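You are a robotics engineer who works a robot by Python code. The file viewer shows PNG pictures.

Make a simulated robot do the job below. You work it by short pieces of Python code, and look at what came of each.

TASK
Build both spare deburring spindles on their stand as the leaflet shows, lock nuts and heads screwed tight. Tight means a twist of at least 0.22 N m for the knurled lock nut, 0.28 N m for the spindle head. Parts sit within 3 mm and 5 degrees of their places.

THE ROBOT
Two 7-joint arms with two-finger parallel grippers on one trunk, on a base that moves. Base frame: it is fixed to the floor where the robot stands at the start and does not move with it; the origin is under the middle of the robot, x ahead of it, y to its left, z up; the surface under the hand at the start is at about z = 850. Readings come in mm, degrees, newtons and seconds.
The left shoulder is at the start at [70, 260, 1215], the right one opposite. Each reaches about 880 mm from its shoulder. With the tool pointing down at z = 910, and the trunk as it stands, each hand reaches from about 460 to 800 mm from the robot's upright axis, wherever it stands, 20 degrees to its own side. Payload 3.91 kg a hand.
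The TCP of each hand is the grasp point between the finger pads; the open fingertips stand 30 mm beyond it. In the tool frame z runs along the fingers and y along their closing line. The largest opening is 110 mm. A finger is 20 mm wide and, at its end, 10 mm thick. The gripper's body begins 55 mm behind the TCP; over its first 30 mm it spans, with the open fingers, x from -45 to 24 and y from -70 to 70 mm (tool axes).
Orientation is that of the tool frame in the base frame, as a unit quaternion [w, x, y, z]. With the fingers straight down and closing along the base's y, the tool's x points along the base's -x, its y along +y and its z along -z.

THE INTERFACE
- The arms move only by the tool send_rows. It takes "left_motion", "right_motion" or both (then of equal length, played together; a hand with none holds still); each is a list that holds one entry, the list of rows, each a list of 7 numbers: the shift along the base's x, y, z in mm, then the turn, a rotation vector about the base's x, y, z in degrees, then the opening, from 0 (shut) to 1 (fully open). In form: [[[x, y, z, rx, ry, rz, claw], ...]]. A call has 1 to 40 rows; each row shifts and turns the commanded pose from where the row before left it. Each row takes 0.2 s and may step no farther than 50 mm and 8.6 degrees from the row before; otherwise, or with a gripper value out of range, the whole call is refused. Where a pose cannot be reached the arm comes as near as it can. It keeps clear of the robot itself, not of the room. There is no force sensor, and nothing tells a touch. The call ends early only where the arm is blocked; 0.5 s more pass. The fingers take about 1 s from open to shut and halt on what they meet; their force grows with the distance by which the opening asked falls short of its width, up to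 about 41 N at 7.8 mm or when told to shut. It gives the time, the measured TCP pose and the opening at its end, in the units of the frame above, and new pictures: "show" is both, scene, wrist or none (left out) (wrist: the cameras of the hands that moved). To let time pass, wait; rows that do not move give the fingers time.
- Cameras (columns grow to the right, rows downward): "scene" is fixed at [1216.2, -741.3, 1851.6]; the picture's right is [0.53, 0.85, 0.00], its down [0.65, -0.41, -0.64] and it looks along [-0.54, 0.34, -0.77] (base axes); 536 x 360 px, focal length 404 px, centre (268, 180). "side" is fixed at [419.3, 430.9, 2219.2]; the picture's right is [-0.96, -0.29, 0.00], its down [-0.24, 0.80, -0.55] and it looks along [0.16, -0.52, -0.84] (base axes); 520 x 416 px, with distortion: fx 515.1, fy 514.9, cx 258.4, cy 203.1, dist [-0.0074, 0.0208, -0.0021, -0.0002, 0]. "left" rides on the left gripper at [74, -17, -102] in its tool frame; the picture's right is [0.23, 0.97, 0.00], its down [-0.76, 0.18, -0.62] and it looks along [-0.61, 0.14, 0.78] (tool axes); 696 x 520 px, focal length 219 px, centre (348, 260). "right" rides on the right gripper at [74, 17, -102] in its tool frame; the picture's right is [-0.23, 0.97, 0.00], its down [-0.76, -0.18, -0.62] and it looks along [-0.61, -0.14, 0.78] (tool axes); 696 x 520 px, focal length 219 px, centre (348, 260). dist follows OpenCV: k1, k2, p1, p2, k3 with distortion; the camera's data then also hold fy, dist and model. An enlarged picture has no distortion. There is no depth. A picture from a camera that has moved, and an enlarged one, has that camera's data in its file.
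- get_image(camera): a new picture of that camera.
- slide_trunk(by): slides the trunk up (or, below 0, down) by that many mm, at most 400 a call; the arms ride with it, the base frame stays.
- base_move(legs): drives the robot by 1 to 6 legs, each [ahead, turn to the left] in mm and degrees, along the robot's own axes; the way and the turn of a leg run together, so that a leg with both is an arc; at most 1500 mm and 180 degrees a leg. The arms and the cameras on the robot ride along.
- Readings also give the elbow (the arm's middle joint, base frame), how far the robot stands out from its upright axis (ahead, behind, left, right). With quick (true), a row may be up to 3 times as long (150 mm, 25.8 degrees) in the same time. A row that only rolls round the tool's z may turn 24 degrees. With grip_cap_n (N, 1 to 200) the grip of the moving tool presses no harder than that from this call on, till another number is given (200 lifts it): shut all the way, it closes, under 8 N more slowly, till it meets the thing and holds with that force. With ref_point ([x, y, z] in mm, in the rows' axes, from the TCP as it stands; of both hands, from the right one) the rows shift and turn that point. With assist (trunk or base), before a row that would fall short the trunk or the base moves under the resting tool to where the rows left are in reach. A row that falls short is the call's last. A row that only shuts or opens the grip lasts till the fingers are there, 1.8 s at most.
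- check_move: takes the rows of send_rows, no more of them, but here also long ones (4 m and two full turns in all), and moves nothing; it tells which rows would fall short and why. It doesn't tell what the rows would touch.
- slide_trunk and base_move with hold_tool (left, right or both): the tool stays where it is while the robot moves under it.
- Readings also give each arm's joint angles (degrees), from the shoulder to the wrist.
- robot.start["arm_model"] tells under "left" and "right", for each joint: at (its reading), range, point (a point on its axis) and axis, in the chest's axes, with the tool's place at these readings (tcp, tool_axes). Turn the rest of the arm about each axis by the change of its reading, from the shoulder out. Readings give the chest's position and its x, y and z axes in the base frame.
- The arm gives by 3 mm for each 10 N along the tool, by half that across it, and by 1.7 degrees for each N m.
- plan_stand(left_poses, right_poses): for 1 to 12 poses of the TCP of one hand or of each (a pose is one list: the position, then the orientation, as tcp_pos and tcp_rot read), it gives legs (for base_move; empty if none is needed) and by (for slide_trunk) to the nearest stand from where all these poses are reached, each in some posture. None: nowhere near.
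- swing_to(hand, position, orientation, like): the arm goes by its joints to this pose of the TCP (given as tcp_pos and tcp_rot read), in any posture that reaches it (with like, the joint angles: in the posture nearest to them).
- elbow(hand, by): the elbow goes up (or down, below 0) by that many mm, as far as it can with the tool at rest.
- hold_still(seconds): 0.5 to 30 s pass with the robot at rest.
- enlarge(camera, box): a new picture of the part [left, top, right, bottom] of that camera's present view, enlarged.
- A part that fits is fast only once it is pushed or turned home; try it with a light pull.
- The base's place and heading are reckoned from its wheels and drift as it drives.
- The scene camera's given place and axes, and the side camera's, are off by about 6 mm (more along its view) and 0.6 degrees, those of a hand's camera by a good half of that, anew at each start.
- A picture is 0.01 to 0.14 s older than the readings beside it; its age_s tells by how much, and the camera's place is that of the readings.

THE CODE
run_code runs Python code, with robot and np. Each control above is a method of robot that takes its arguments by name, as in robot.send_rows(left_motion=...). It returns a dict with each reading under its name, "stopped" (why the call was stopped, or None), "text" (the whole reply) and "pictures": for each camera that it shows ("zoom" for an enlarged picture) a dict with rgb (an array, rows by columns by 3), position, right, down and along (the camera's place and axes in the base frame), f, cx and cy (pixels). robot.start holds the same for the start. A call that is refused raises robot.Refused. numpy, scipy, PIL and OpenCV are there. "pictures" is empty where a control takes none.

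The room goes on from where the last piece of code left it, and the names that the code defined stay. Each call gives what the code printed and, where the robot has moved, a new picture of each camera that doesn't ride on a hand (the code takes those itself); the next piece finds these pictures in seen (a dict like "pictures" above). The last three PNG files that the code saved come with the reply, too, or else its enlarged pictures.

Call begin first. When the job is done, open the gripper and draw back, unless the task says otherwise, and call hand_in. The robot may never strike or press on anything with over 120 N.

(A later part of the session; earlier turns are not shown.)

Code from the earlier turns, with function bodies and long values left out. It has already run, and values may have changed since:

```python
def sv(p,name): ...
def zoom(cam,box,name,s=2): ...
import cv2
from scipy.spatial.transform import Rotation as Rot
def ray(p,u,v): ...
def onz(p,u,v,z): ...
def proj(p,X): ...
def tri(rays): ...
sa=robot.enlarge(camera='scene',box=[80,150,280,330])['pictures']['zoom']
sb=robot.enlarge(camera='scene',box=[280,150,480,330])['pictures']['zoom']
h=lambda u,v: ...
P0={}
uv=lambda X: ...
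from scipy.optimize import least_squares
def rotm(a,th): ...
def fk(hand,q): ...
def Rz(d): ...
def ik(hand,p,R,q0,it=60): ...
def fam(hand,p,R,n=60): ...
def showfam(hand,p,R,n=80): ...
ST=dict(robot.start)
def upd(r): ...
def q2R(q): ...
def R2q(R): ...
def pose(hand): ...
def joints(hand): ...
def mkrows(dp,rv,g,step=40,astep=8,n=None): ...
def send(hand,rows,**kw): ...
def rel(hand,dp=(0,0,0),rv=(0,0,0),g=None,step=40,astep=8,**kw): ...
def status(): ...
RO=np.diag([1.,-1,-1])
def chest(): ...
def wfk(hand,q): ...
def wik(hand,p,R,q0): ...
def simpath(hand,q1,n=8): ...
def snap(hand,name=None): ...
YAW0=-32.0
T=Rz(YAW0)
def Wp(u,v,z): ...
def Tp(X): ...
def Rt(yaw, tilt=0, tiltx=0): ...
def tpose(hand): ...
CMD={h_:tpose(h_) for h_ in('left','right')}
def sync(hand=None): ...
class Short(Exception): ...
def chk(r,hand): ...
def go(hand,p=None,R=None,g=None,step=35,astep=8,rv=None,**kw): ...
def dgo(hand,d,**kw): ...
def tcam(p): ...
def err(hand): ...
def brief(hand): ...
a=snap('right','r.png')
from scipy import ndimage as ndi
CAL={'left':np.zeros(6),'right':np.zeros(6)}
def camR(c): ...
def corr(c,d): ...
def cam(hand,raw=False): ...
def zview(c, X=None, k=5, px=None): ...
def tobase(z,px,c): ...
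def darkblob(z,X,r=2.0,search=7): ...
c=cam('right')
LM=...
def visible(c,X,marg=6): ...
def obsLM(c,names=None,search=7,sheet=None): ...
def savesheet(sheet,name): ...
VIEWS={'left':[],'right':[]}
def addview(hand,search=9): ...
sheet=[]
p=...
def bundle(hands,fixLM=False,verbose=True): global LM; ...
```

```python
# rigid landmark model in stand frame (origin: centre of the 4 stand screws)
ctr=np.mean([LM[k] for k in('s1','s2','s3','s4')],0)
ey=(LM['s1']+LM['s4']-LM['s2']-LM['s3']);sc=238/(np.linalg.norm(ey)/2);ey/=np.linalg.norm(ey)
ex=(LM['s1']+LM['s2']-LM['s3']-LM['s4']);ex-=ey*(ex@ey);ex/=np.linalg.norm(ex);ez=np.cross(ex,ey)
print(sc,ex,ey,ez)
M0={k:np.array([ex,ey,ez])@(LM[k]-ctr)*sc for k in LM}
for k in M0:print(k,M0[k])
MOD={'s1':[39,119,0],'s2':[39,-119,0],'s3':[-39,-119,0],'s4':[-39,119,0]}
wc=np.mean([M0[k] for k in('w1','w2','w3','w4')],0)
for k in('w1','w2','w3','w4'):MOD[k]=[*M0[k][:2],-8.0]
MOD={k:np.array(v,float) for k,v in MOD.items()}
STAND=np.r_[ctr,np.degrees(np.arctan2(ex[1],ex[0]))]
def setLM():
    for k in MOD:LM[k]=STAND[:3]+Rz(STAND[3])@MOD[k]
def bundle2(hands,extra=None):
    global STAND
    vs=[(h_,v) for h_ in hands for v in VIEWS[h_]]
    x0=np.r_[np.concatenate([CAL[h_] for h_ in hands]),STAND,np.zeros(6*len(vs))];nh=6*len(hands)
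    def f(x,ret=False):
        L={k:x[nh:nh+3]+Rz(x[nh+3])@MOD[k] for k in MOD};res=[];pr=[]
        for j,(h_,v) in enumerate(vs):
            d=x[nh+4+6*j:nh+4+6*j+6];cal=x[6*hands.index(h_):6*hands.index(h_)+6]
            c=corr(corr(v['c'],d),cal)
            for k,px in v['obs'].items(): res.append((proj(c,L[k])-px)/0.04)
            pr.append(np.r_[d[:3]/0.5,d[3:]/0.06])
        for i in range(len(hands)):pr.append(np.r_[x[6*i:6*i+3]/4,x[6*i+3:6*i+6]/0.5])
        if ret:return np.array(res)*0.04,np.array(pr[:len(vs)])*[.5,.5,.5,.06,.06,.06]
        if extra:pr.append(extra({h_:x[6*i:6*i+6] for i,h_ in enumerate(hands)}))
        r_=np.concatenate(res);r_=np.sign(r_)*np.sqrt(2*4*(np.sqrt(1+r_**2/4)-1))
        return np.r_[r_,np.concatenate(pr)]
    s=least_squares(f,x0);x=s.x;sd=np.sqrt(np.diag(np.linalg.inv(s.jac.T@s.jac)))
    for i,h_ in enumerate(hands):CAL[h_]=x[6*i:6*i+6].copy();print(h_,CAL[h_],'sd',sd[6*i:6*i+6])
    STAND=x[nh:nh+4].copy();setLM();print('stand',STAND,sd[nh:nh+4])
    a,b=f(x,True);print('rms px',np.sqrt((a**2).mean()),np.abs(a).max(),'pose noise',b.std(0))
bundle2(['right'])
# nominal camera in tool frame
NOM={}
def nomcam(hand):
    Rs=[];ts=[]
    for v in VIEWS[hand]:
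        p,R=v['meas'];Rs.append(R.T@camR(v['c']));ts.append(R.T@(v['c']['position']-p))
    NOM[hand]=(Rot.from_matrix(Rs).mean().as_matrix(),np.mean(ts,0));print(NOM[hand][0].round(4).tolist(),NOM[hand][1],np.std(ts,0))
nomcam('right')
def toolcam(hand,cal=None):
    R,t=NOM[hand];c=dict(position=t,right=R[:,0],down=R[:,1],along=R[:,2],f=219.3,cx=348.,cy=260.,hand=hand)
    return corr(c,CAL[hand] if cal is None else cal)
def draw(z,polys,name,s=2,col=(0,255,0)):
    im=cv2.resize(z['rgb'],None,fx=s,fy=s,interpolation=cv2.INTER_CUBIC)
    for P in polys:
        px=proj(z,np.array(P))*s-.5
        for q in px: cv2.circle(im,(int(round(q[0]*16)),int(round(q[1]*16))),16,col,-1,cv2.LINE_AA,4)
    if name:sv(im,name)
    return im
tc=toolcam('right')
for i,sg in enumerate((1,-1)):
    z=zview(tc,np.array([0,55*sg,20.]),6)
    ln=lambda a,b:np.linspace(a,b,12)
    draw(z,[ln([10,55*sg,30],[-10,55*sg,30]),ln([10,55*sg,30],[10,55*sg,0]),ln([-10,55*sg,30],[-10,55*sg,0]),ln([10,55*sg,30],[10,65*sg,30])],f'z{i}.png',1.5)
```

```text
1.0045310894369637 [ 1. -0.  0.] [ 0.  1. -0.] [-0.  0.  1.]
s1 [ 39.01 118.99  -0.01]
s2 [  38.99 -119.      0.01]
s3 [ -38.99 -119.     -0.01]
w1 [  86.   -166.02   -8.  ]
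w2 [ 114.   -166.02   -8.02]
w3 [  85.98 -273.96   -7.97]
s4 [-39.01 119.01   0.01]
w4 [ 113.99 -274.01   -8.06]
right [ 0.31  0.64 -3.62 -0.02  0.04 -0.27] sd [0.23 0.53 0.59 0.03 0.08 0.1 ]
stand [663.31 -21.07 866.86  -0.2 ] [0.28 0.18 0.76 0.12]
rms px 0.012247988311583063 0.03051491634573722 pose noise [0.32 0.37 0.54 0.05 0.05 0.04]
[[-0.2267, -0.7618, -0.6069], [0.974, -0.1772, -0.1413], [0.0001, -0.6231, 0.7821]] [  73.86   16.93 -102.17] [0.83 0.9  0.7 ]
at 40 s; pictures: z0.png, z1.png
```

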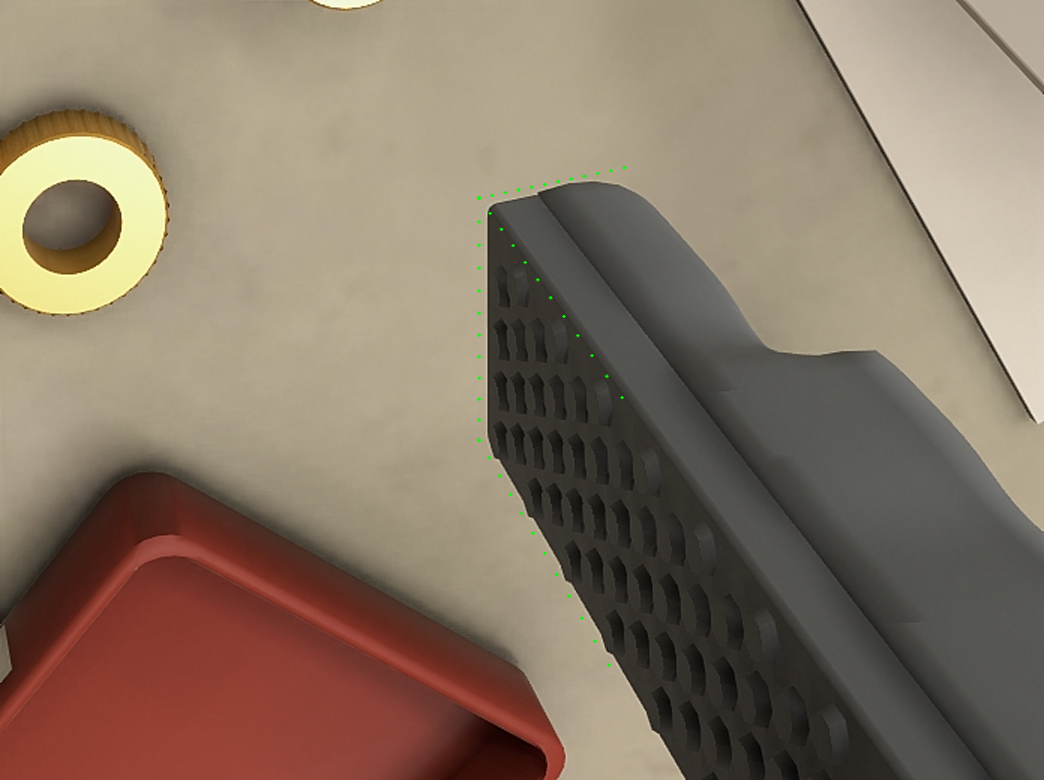

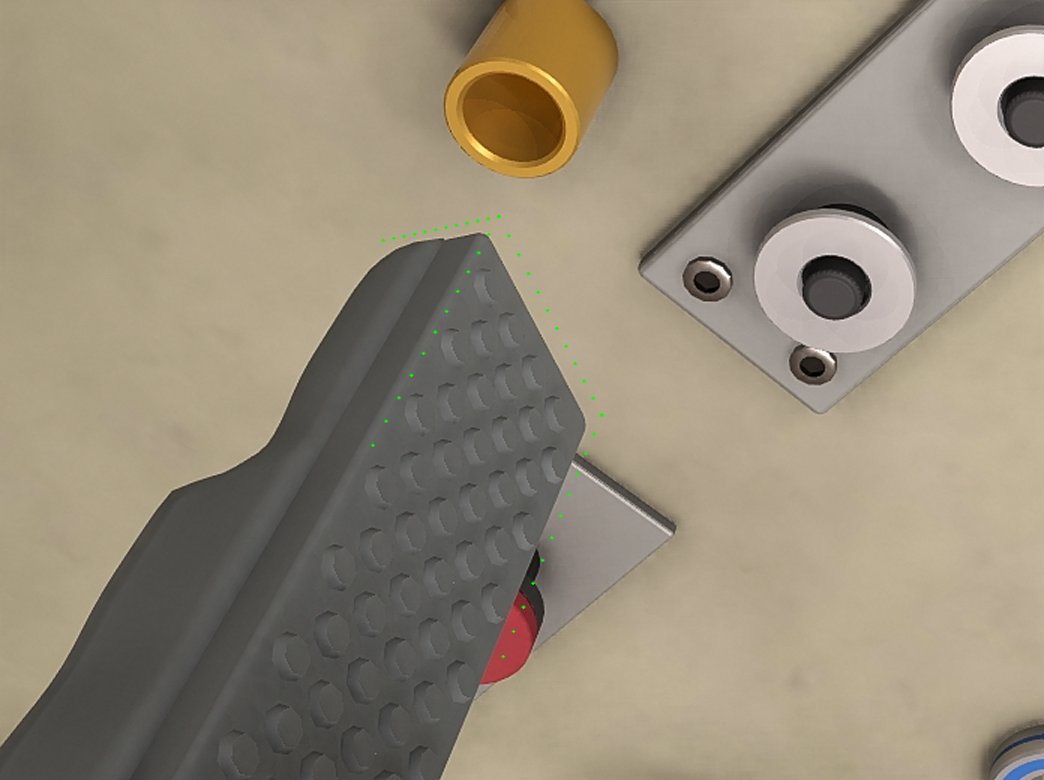

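```python
tc=toolcam('right')
za=zview(tc,np.array([0,55,20.]),6);zb=zview(tc,np.array([0,-55,20.]),6)
def mirror(r): o,d=r;return o*[1,-1,1],d*[1,-1,1]
for a,b in [((488,205),(487,231)),((489,446),(586,423))]:
    print(tri([ray(za,a[0]/1.5,a[1]/1.5),mirror(ray(zb,b[0]/1.5,b[1]/1.5))]))
def grip(hand,g,n=1,**kw):
    r=send(hand,[[0,0,0,0,0,0,float(g)]]*n,**kw);return r
for i,g in enumerate((0.3,0.0)):
    grip('right',g);print(ST['right_finger_gap'],ST['clock'])
    z=zview(tc,np.array([0,0,20.]),6);y=ST['right_finger_gap']/2
    ln=lambda a,b:np.linspace(a,b,12)
    draw(z,[x for sg in(1,-1) for x in[ln([10,y*sg,30],[-10,y*sg,30]),ln([10,y*sg,30],[10,y*sg,0]),ln([10,y*sg,30],[10,(y+10)*sg,30])]],f'z{i}.png',1.5)
grip('right',1);brief('right')
```

```text
(array([10.7 , 54.75, 26.86]), [0.1538327081855419, 0.1538327081855588])
(array([-8.25, 54.69, 26.33]), [0.07720035992713115, 0.07720035992713316])
33.0 40.8
0.0 41.6
right cmd [ 720. -130. 1090.] err [-4.15 -0.72  2.2 ] [0.22 0.35 0.25] gap 110.0 q [ 116.   28. -127.  118.  -59.   10. -156.] elb [ 634. -322. 1470.] chest z 1335.9
at 43 s; pictures: scene, side, z0.png, z1.png
```

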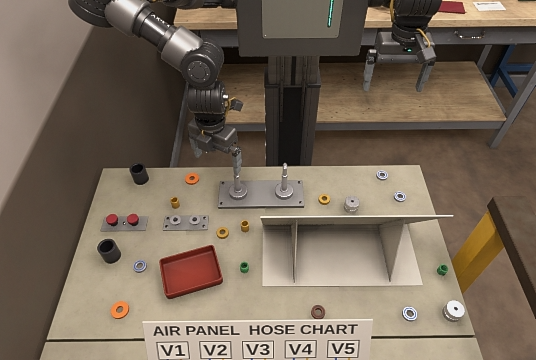

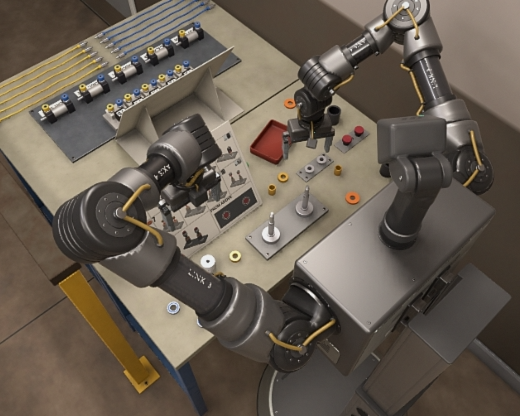

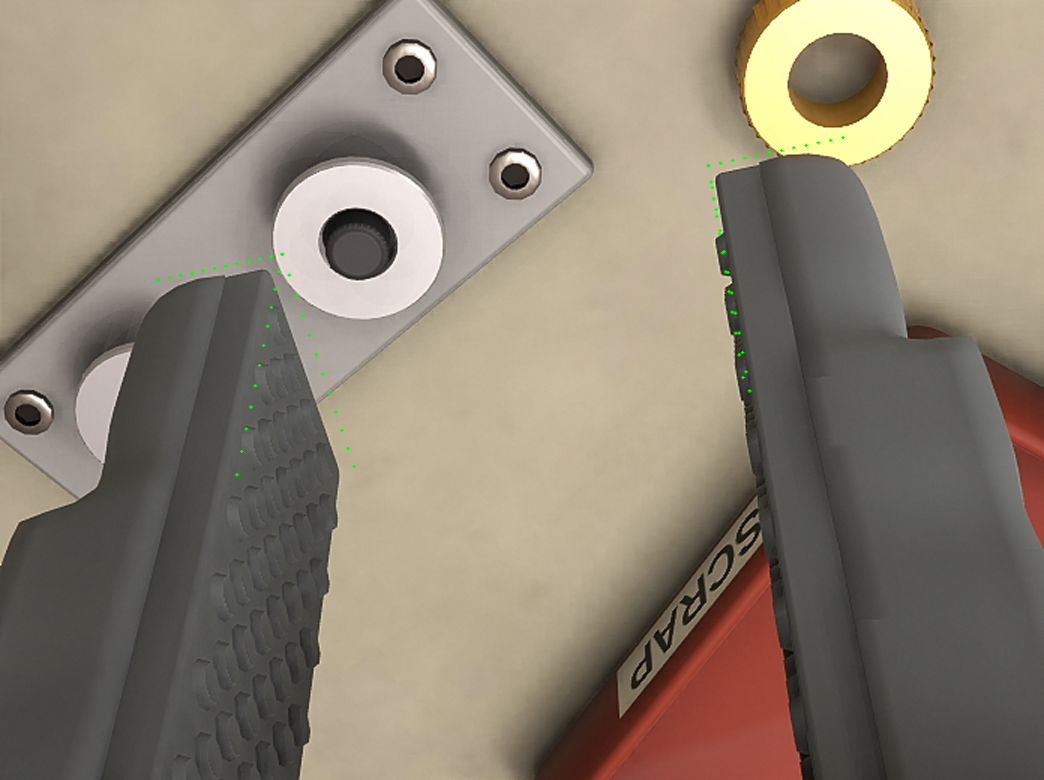

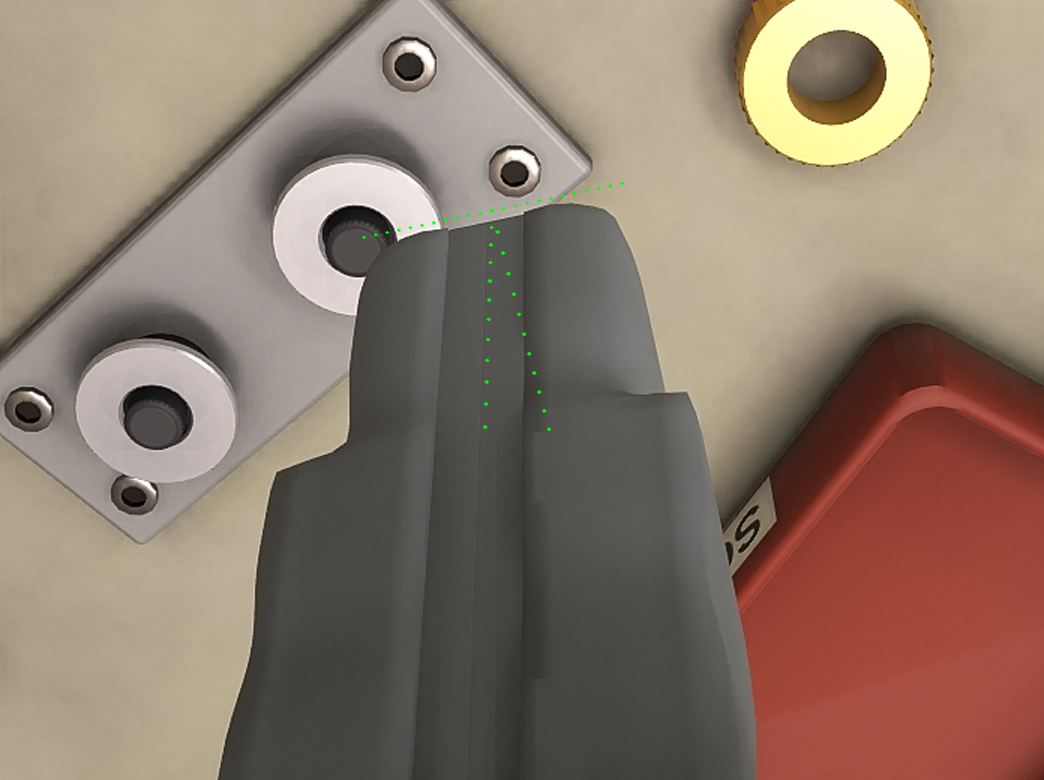

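```python
zc=zview(tc,np.array([0,0,20.]),6)
obs=[(za,55,1,(538,193)),(zb,55,-1,(443,240)),(zc,16.5,1,(761,165)),(zc,16.5,-1,(224,276)),(zc,0,1,(524,213)),(zc,0,-1,(448,230))]
def f(x): return np.concatenate([proj(z,np.array([x[0],x[2]+sg*(y+x[3]),x[1]]))-(np.array(px)+.5)/1.5 for z,y,sg,px in obs])
s=least_squares(f,[10,30,0,3]);print(s.x,s.fun)
obs2=[(za,55,1,(488,205)),(zb,55,-1,(487,231)),(zc,16.5,1,(715,174)),(zc,16.5,-1,(269,268))]
obs3=[(za,55,1,(489,446)),(zb,55,-1,(586,423)),(zc,16.5,-1,(339,473))]
for obs in(obs2,obs3):
    s=least_squares(f,[10,30,0,3]);print(s.x,s.fun)
```

```text
[10.95 26.39 -0.08  3.27] [ 1.69  1.7  -2.02 -1.42 -5.33  0.75  4.4  -1.    4.09 -0.43 -2.87  0.19]
[ 9.49 29.26 -0.32  0.76] [-0.04  1.43 -0.7  -1.36  0.44  0.37  0.27 -0.6 ]
[-9.97 29.06 -0.33  0.81] [-0.23 -1.18  0.02  0.11  0.22  1.16]
at 43 s; pictures: 144_zoom.png
```

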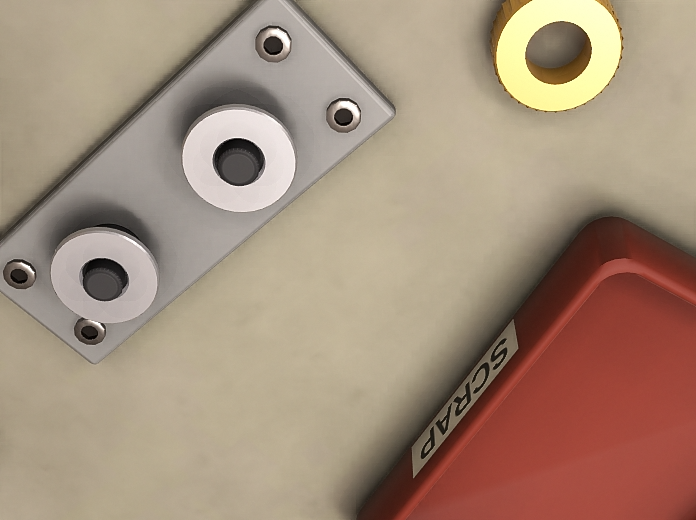

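```python
NOM['right']=(NOM['right'][0],np.array([74,17.2,-102.]))
NOM['left']=(np.diag([1,-1,1])@NOM['right'][0]@np.diag([-1,1,1]),np.array([74,-17.2,-102.]))
O=T@np.array([STAND[0],STAND[1],0]);T=T@Rz(STAND[3]);ZS=STAND[2]
STAND=np.array([0,0,ZS,0.]);setLM();VIEWS_old=VIEWS;VIEWS={'left':[],'right':[]}
def Wp(p): return T@np.asarray(p,float)+O
def Tp(X): return (np.asarray(X,float)-O)@T
def tpose(hand):
    p,R=pose(hand);return Tp(p),T.T@R
def tcam(p):
    return dict(rgb=p['rgb'],position=Tp(p['position']),right=T.T@np.array(p['right']),down=T.T@np.array(p['down']),along=T.T@np.array(p['along']),f=p['f'],cx=p['cx'],cy=p['cy'])
def go(hand,p=None,R=None,g=None,step=35,astep=8,rv=None,**kw):
    p0,R0=CMD[hand]
    p=p0 if p is None else np.array(p,float)
    if rv is None:
        R=R0 if R is None else R
        rv=np.degrees(Rot.from_matrix(R@R0.T).as_rotvec())
    else:
        rv=np.array(rv,float);R=Rot.from_rotvec(np.radians(rv)).as_matrix()@R0
    r=rel(hand,T@(p-p0),T@rv,g,step,astep,**kw)
    CMD[hand]=(p,R);chk(r,hand)
    e=Tp(ST[hand+'_elbow'])
    if e[1]<-410: print('ELBOW NEAR WALL',e.round(0))
    return r
def pnp(c,obs,sp=1.0,sr=0.1):
    def f(d,ret=False):
        cc=corr(c,d);r_=np.concatenate([proj(cc,LM[k])-px for k,px in obs.items()])
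        if ret:return r_
        r_=r_/0.025;r_=np.sign(r_)*np.sqrt(2*4*(np.sqrt(1+r_**2/4)-1))
        return np.r_[r_,d[:3]/sp,d[3:]/sr]
    s=least_squares(f,np.zeros(6));return corr(c,s.x),s.x,f(s.x,True)
def toolof(c):
    tc=toolcam(c['hand']);R=camR(c)@camR(tc).T;return c['position']-R@tc['position'],R
def loc(hand,names=None,verbose=True,search=5,sp=1.0,sheet=None):
    c=cam(hand);o=obsLM(c,names,search=search,sheet=sheet)
    if len(o)==0:
        if verbose:print('no landmarks')
        return c
    c2,d,res=pnp(c,o,sp)
    while len(o)>2 and np.abs(res).max()>0.12:
        k=list(o)[np.abs(res).argmax()//2];o.pop(k);c2,d,res=pnp(c,o,sp)
    c2['obs']=o
    if verbose:print('loc',list(o),'shift',(c2['position']-c['position']).round(2),d[3:].round(2),'res',np.abs(res).max().round(3))
    return c2
def sync(hand=None):
    for h_ in ([hand] if hand else ('left','right')): CMD[h_]=toolof(cam(h_))
def tilt_of(R): return np.degrees(np.array([R[0,2],R[1,2]])).round(2)
sync()
go('right',[20,-110,1070],rv=(0,0,-150),astep=20)
go('right',[0,-150,1000],Rt(-90),astep=12);brief('right')
c=loc('right');sv(c,'r.png');print(toolof(c)[0],tilt_of(toolof(c)[1]))
z1=zview(c,np.array([0,-70,960.]),4);draw(z1,[],'z0.png',1.5)
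z2=zview(c,np.array([0,-70,900.]),4);draw(z2,[],'z1.png',1.5)
```

```text
Traceback (most recent call last):
  File "code20", line 49, in <module>
    go('right',[20,-110,1070],rv=(0,0,-150),astep=20)
    ~~^^^^^^^^^^^^^^^^^^^^^^^^^^^^^^^^^^^^^^^^^^^^^^^
  File "code20", line 20, in go
    r=rel(hand,T@(p-p0),T@rv,g,step,astep,**kw)
  File "code9", line 26, in rel
    return send(hand,mkrows(dp,rv,GRIP[hand] if g is None else g,step,astep),**kw)
  File "code9", line 21, in send
    r=upd(robot.send_rows(**{hand+'_motion':[rows[i:i+40]]},**kw))
          ~~~~~~~~~~~~~~~^^^^^^^^^^^^^^^^^^^^^^^^^^^^^^^^^^^^^^^^
Refused: row 1 steps farther than a row can; nothing moved
at 43 s; pictures: scene, side
```

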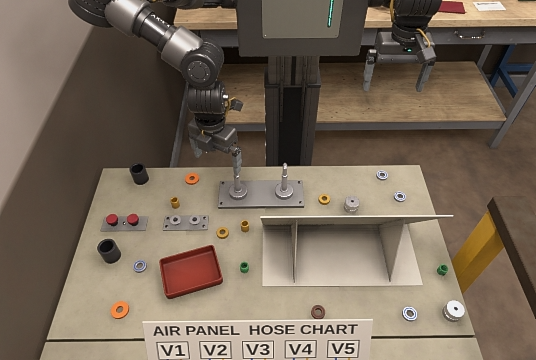

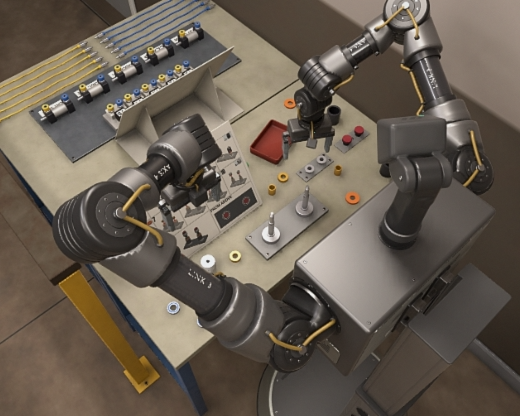

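```python
go('right',[20,-110,1070],rv=(0,0,-150))
go('right',[0,-105,1030],Rt(-90));brief('right')
c=loc('right');sv(c,'r.png');print(toolof(c)[0],tilt_of(toolof(c)[1]))
z1=zview(c,np.array([0,-70,965.]),5);draw(z1,[],'z0.png',1.5)
z2=zview(c,np.array([0,-70,895.]),5);draw(z2,[],'z1.png',1.5)
```

```text
right cmd [   0. -105. 1030.] err [-0.1  -1.93 -0.2 ] [ 0.    0.   -0.06] gap 110.0 q [ 104.   31. -120.  127.  -65.   -4.   91.] elb [ -17. -315. 1397.] chest z 1333.2
loc ['s2', 's3', 'w1', 'w2'] shift [-0.07  0.02  0.33] [-0.02  0.    0.07] res 0.016
[   0.34 -106.57 1031.12] [-0.04  0.  ]
at 51 s; pictures: scene, side, r.png, z0.png, z1.png
```

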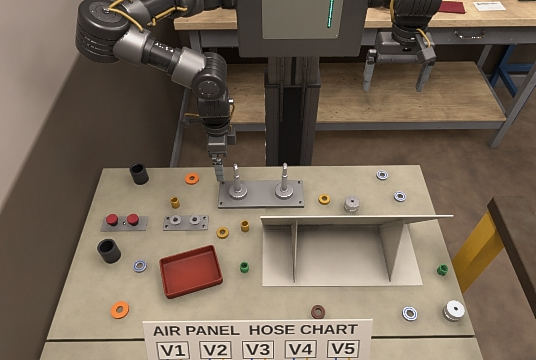

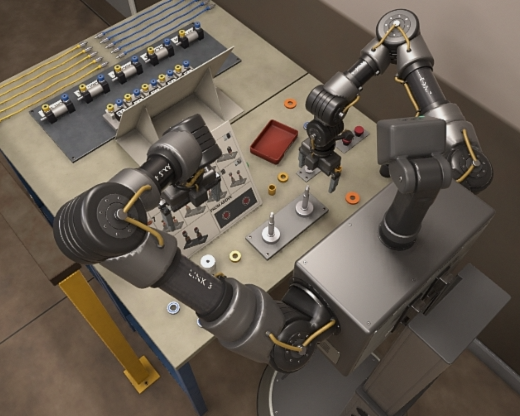

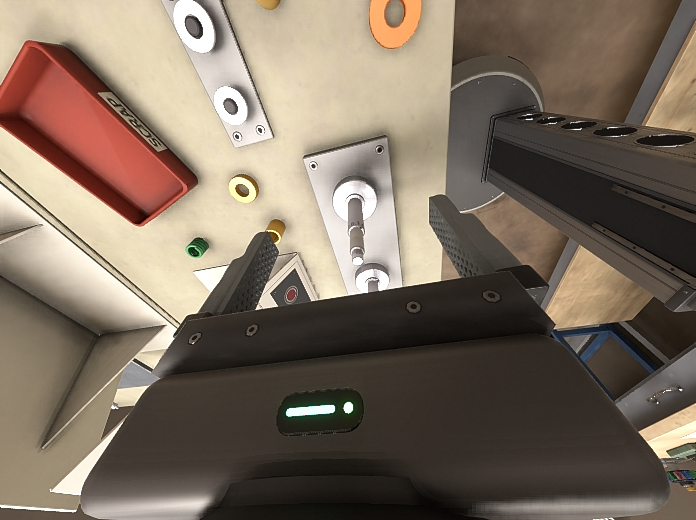

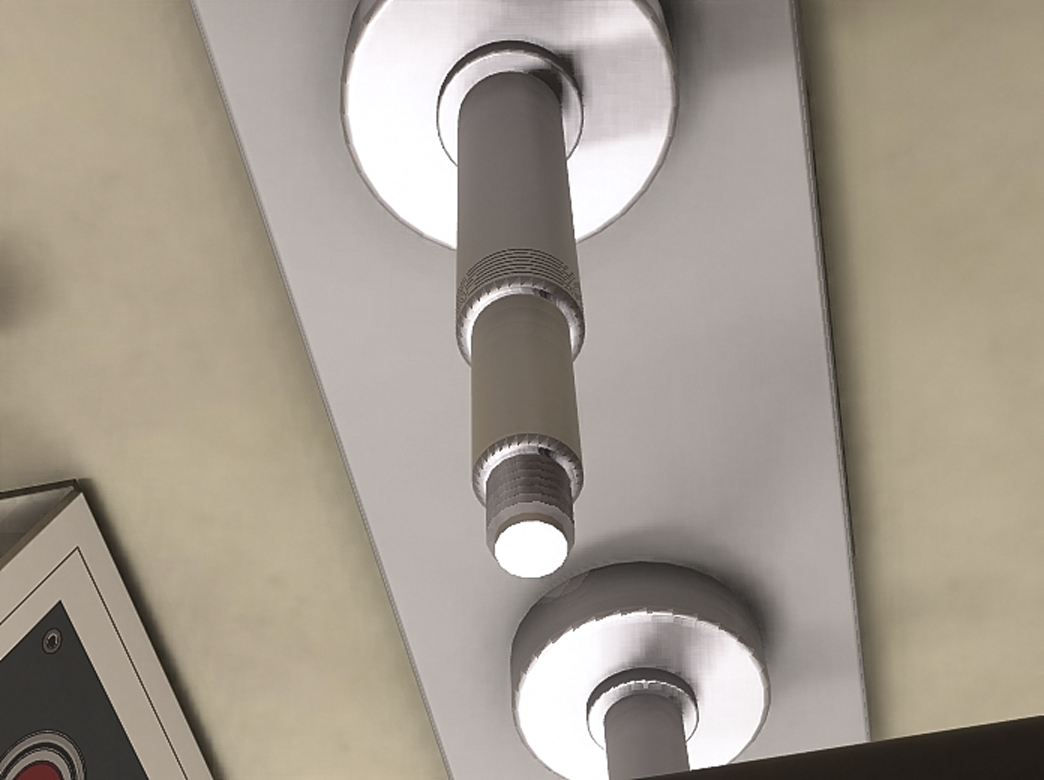

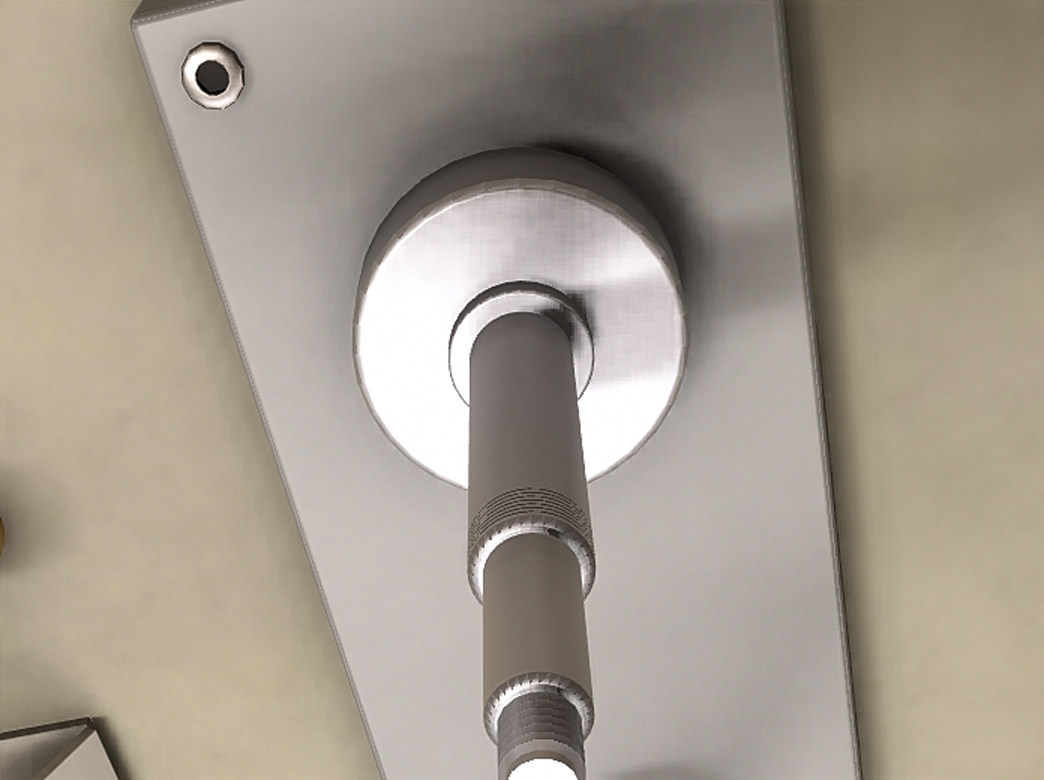

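```python
zA=z1;zB=z2;cA=c
go('right',[0,-30,1060],Rt(-90));
go('right',[10,-20,1060],Rt(0));brief('right')
c=loc('right');print(toolof(c)[0],tilt_of(toolof(c)[1]))
z3=zview(c,np.array([0,-70,975.]),5);draw(z3,[],'z0.png',1.5)
z4=zview(c,np.array([0,70,975.]),4);draw(z4,[],'z1.png',1.5)
```

```text
right cmd [  10.  -20. 1060.] err [-1.01 -1.32  0.9 ] [-0.14  0.08  0.04] gap 110.0 q [ 108.   17. -118.  122.  -62.    3.   11.] elb [   5. -228. 1433.] chest z 1333.0
loc ['s1', 's2', 's3', 'w3'] shift [ 0.47 -1.51 -0.49] [-0.23 -0.17 -0.18] res 0.087
[   9.78  -22.25 1060.69] [-0.27  0.06]
at 55 s; pictures: scene, side, z0.png, z1.png
```

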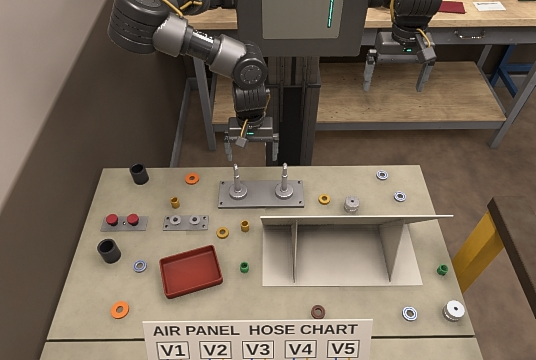

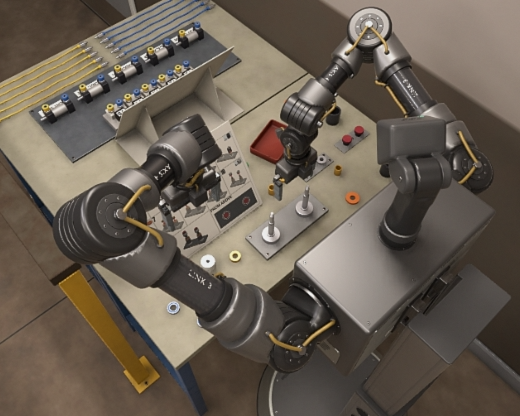

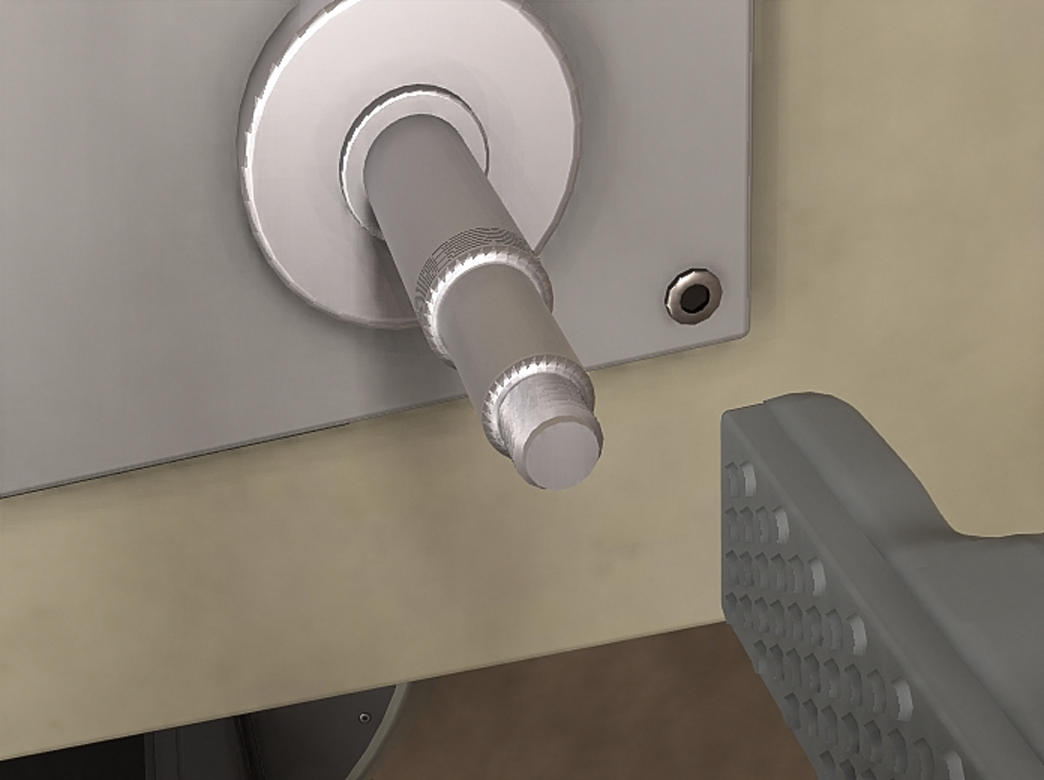

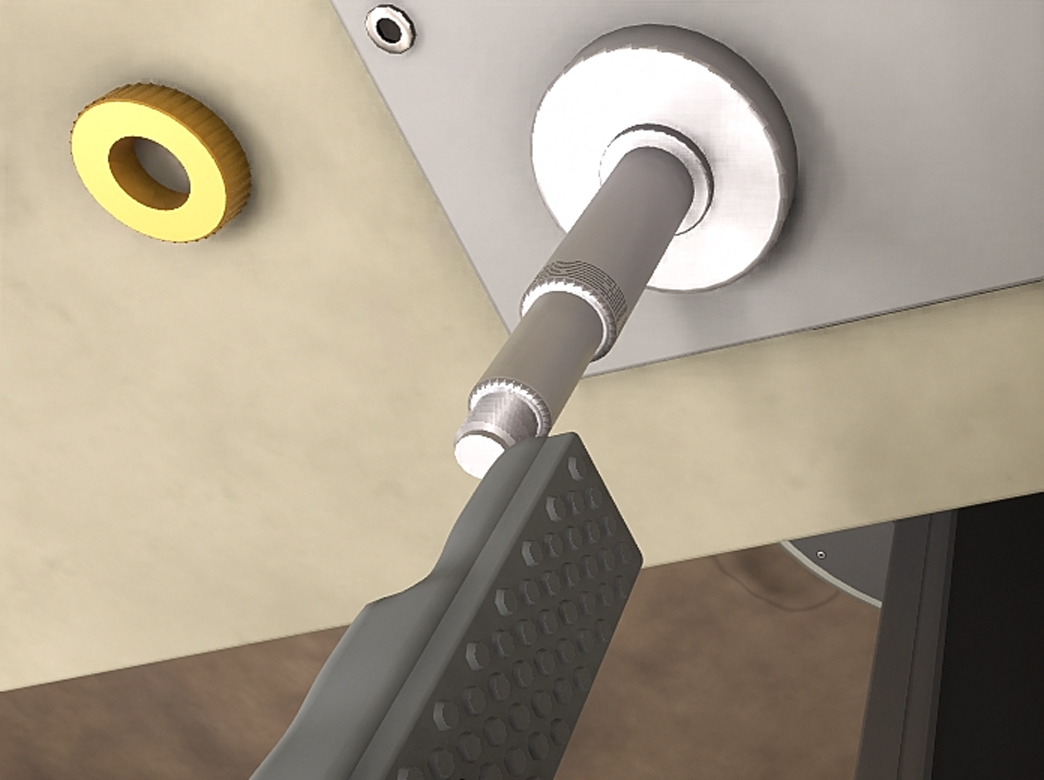

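```python
def circ(C,r,n=72,ax=None,th=None):
    if th is None: th=np.linspace(0,2*np.pi,n,endpoint=False)
    P=np.stack([np.cos(th),np.sin(th),0*th],1)*r
    if ax is not None:P=P@Rot.from_rotvec(np.radians([ax[0],ax[1],0])).as_matrix().T
    return P+np.array(C,float)
def edges(z,P,Pn,w,mask=None,minmag=4):
    if 'sm' not in z: z['sm']=cv2.GaussianBlur(z['rgb'].astype(np.float32),(0,0),0.8)
    a=proj(z,P);t=proj(z,Pn)-a;n=np.stack([t[:,1],-t[:,0]],1);n/=np.linalg.norm(n,axis=1)[:,None]
    s=np.arange(-w-1,w+1.01,0.5);G=a[:,None]+n[:,None]*s[None,:,None]-.5
    pr=cv2.remap(z['sm'],G[...,0].astype(np.float32),G[...,1].astype(np.float32),cv2.INTER_LINEAR,borderMode=cv2.BORDER_REPLICATE)
    g=np.linalg.norm(pr[:,2:]-pr[:,:-2],axis=2);ss=s[1:-1]
    gw=g*np.exp(-0.5*(ss/w)**2);i=np.clip(gw.argmax(1),1,len(ss)-2);k=np.arange(len(P))
    y0,y1,y2=g[k,i-1],g[k,i],g[k,i+1];den=y0-2*y1+y2
    off=ss[i]+0.5*np.clip(np.where(den<-1e-6,0.5*(y0-y2)/np.where(den<-1e-6,den,-1),0),-1,1)
    H,W_=z['rgb'].shape[:2]
    ok=(y1>minmag)&(y1>=y0)&(y1>=y2)&(a[:,0]>3)&(a[:,0]<W_-3)&(a[:,1]>3)&(a[:,1]<H-3)
    if mask is not None: ok&=mask
    return a+n*off[:,None],n,ok
def arc(z,C,kind,n=90):
    d=z['position']-np.array(C);a0=np.arctan2(d[1],d[0])
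    if kind=='all':return np.linspace(0,2*np.pi,n,endpoint=False)
    if kind[0]=='near':return a0+np.radians(np.linspace(-kind[1],kind[1],max(8,int(n*kind[1]/180))))
    if kind[0]=='far':return a0+np.pi+np.radians(np.linspace(-kind[1],kind[1],max(8,int(n*kind[1]/180))))
    if kind[0]=='abs':return np.radians(np.concatenate([np.linspace(a,b,max(6,int(n*(b-a)/360))) for a,b in kind[1:]]))
def fitc(model,x0,ws=(10,6,3,2),prior=None,verbose=True):
    # model(x)-> list of (view, centre, radius, arc kind[, tilt])
    x=np.array(x0,float)
    for w in ws:
        data=[]
        for m in model(x):
            z,C,r,kind=m[:4];ax=m[4] if len(m)>4 else None;th=arc(z,C,kind)
            e,n,ok=edges(z,circ(C,r,ax=ax,th=th),circ(C,r,ax=ax,th=th+0.01),w);data.append((th[ok],e[ok],n[ok]))
        def f(x,raw=False):
            r_=np.concatenate([((proj(m[0],circ(m[1],m[2],ax=m[4] if len(m)>4 else None,th=th))-e)*n).sum(1) for m,(th,e,n) in zip(model(x),data)])
            if raw:return r_
            sc=max(0.5,w/5);r_=np.sign(r_)*sc*np.sqrt(np.log1p((r_/sc)**2))
            return r_ if prior is None else np.r_[r_,prior(x)]
        x=least_squares(f,x).x
    r_=f(x,True);tot=sum(len(arc(m[0],m[1],m[3])) for m in model(x));q=(np.abs(r_)<1).sum()/tot
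    if verbose:print('fit',x.round(2),'inl',round(q,2),'med',np.median(np.abs(r_)).round(2))
    fitc.q=q
    return x
def drawm(ms,z,name,s=1.5):
    return draw(z,[circ(m[1],m[2],ax=m[4] if len(m)>4 else None,th=arc(z,m[1],m[3],48)) for m in ms if m[0] is z],name,s)
print(tri([ray(zA,531/1.5,549/1.5),ray(z3,562/1.5,456/1.5)]))
mod=lambda x:[(z,x[:3],x[3],'all') for z in(zA,z3)]
X=tri([ray(zA,531/1.5,549/1.5),ray(z3,562/1.5,456/1.5)])[0]
x=fitc(mod,[*X,4],ws=(4,3,2))
mod=lambda x:[(z,x[:3],x[3],('near',130)) for z in(zB,z3)]
Xc=tri([ray(zB,521/1.5,338/1.5),ray(z3,412/1.5,150/1.5)]);print(Xc)
xc=fitc(mod,[*Xc[0],27],ws=(8,5,3,2))
def prof(z,C,pts,s=1.5):
    # pts: (pixel on near generator, radius) -> height
    out=[]
    for px,r in pts:
        o,d=ray(z,px[0]/s,px[1]/s);oo=o[:2]-C[:2];dd=d[:2]
        a=dd@dd;b=oo@dd;cc=oo@oo-r*r;t=(-b-np.sqrt(max(b*b-a*cc,0)))/a;out.append(round(o[2]+t*d[2],1))
    return out
def sil(z,C,px,s=1.5):
    o,d=ray(z,px[0]/s,px[1]/s);oo=o[:2]-np.array(C[:2]);dd=d[:2];t=-(oo@dd)/(dd@dd);return round(np.linalg.norm(oo+t*dd),2),round(o[2]+t*d[2],1)
C=x[:2]
for px in[(457,200),(572,200),(457,300),(582,300),(472,400),(578,400),(487,520),(573,510),(437,118),(583,118)]:print(px,sil(zA,C,px))
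print(prof(zA,C,[((511,72),8.5),((518,249),8.5),((519,277),8.5),((520,295),6.5),((527,434),6.5),((527,454),5),((530,502),5),((510,40),12),((510,47),12)]))
print(prof(zB,C,[((520,147),27.5),((520,180),27.5)]))
```

```text
(array([  0.42, -70.51, 996.07]), [0.34081367246205974, 0.34081367246202166])
fit [  0.64 -70.46 996.09   4.12] inl 0.37 med 0.63
(array([  0.25, -70.6 , 876.48]), [0.5846589576268814, 0.5846589576268649])
fit [  0.29 -69.69 880.67  26.76] inl 0.56 med 0.27
(457, 200) (np.float64(7.8), np.float64(913.5))
(572, 200) (np.float64(9.22), np.float64(916.0))
(457, 300) (np.float64(7.73), np.float64(942.7))
(582, 300) (np.float64(9.04), np.float64(944.9))
(472, 400) (np.float64(5.82), np.float64(966.8))
(578, 400) (np.float64(7.2), np.float64(968.2))
(487, 520) (np.float64(4.25), np.float64(990.9))
(573, 510) (np.float64(5.44), np.float64(990.0))
(437, 118) (np.float64(11.12), np.float64(885.4))
(583, 118) (np.float64(12.42), np.float64(889.3))
[np.float64(886.2), np.float64(944.1), np.float64(951.5), np.float64(952.5), np.float64(983.5), np.float64(985.3), np.float64(994.2), np.float64(881.9), np.float64(884.7)]
[np.float64(864.6), np.float64(880.5)]
at 55 s; pictures: none, as the robot has not moved
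```

```python
def polyA(P): return 0.5*abs(np.dot(P[:,0],np.roll(P[:,1],1))-np.dot(P[:,1],np.roll(P[:,0],1)))
def obsLM(c,names=None,search=7,sheet=None,dbg=False):
    out={};tiles=[]
    for k in (names or LM):
        X=LM[k]
        if not visible(c,X,10):continue
        z=zview(c,X,6);res=darkblob(z,X,search=search)
        px=proj(z,X)
        if res is not None:
            s=z['f']/((X-z['position'])@z['along']);ratio=res[1]*s*s/polyA(proj(z,circ(X,2.0)))
            if dbg:print(k,round(ratio,2),end='; ')
            if ARLO<ratio<ARHI: out[k]=tobase(z,res[0],c)
            else: res=None
            if res is not None:px=res[0]
        if sheet is not None:
            t=cv2.getRectSubPix(z['rgb'],(100,100),(float(px[0]-.5),float(px[1]-.5))).copy()
            if res is not None: cv2.drawMarker(t,(50,50),(0,255,0),cv2.MARKER_CROSS,8,1)
            cv2.putText(t,k,(2,12),0,0.4,(255,0,0),1);tiles.append(t)
    if sheet is not None: sheet.append(tiles)
    return out
ARLO,ARHI=0,9
sheet=[]
obsLM(cam('right'),sheet=sheet,dbg=True);print()
go('right',[90,-170,1040],Rt(0));brief('right')
obsLM(cam('right'),sheet=sheet,dbg=True);print()
savesheet(sheet,'sheet.png')
c=loc('right');sv(c,'r.png')
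```

```text
s1 1.53; s2 1.65; s3 1.7; w1 1.69; w3 0.76; 
right cmd [  90. -170. 1040.] err [-0.05 -1.12  2.7 ] [-0.06  0.22 -0.07] gap 110.0 q [ 107.   36. -125.  107.  -63.    6.  -22.] elb [ -32. -344. 1410.] chest z 1333.5
s1 1.38; s2 1.61; s3 1.62; w1 1.68; w2 1.59; w3 1.66; w4 1.66; 
loc ['s1', 's2', 's3', 'w1', 'w2', 'w3', 'w4'] shift [ 1.   -0.21 -0.01] [ 0.12 -0.08 -0.03] res 0.032
at 57 s; pictures: scene, side, sheet.png, r.png
```

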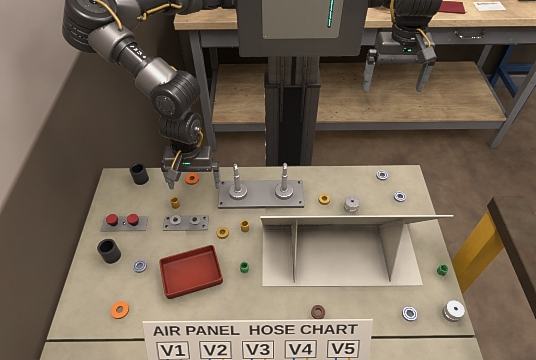

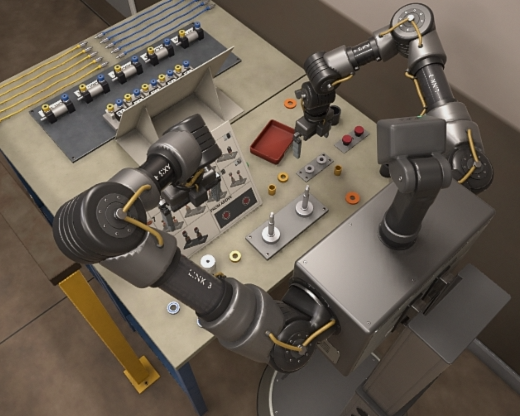

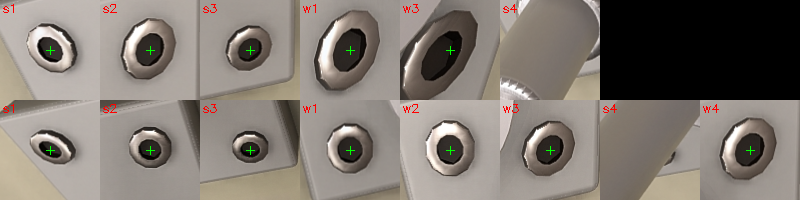

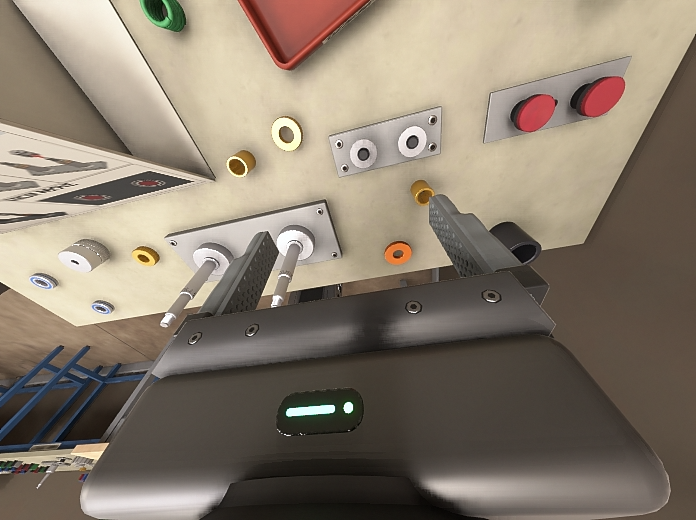

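```python
ARLO,ARHI=1.3,1.9
off=np.array([0,-70,996.])-Tp(P0['tipR'])
PT={k:Tp(X)+off for k,X in P0.items()}
for k in('spr1','b4','rust'):
    pass
PT['spr1']=Tp(onz(sa,*h(793,461),892))+off;PT['b4']=Tp(onz(sb,*h(655,653),876))+off;PT['rust']=Tp(onz(sb,*h(289,646),876))+off
for k,X in PT.items():print(k,X.round(0))
ZV={}
def grab(c,names,k=5):
    for n in names:
        if visible(c,PT[n],15): ZV.setdefault(n,[]).append(zview(c,PT[n],k))
        else:print('not visible',n)
def mosaic(ims,name,cols=3,size=(464,347)):
    rows=-(-len(ims)//cols);M=np.zeros((rows*size[1],cols*size[0],3),np.uint8)
    for i,im in enumerate(ims):
        M[i//cols*size[1]:(i//cols+1)*size[1],i%cols*size[0]:(i%cols+1)*size[0]]=cv2.resize(im['rgb'] if isinstance(im,dict) else im,size,interpolation=cv2.INTER_AREA)
    sv(M,name)
names=['nut1','sp2','w1','w2','pad1','pad2','or1','sp1','spr1']
grab(c,names)
go('right',[110,-190,1040],Rt(-80));brief('right')
c=loc('right');sv(c,'r.png');grab(c,names)
mosaic([ZV[n][0] for n in names if n in ZV],'z0.png');mosaic([ZV[n][1] for n in names if len(ZV.get(n,[]))>1],'z1.png')
```

```text
tipR [  0. -70. 996.]
tipL [ -1.  69. 997.]
or1 [ -64. -219.  862.]
or2 [ 361. -347.  862.]
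sl1 [ -65. -380.  906.]
sl2 [ 207. -404.  909.]
sp1 [  37. -255.  886.]
sp2 [121. -44. 886.]
nut1 [ 138. -107.  867.]
nut2 [ 20. 191. 867.]
b1 [ 243. -322.  863.]
b2 [-75. 382. 867.]
b3 [ 10. 421. 866.]
h1 [ 48. 268. 892.]
h2 [370. 475. 892.]
spr2 [256. 479. 881.]
w1 [ 102. -245.  876.]
w2 [ 102. -189.  876.]
pad1 [ 104. -425.  883.]
pad2 [ 103. -365.  884.]
spr1 [251. -39. 881.]
b4 [372. 373. 865.]
rust [368. 148. 865.]
cornerNL [-139.  525.  839.]
cornerNR [-122. -519.  839.]
leafbaseL [287. 433. 839.]
leafbaseR [291.   9. 839.]
not visible spr1
right cmd [ 110. -190. 1040.] err [-0.49 -1.3   1.4 ] [ 0.    0.   -0.14] gap 110.0 q [ 102.   39. -116.  101.  -70.    6.   50.] elb [ -37. -357. 1382.] chest z 1334.7
loc ['s2', 'w1', 'w2', 'w3', 'w4'] shift [ 0.67 -0.13  1.27] [-0.07  0.11 -0.13] res 0.035
not visible pad1
not visible pad2
at 59 s; pictures: scene, side, r.png, z0.png, z1.png
```

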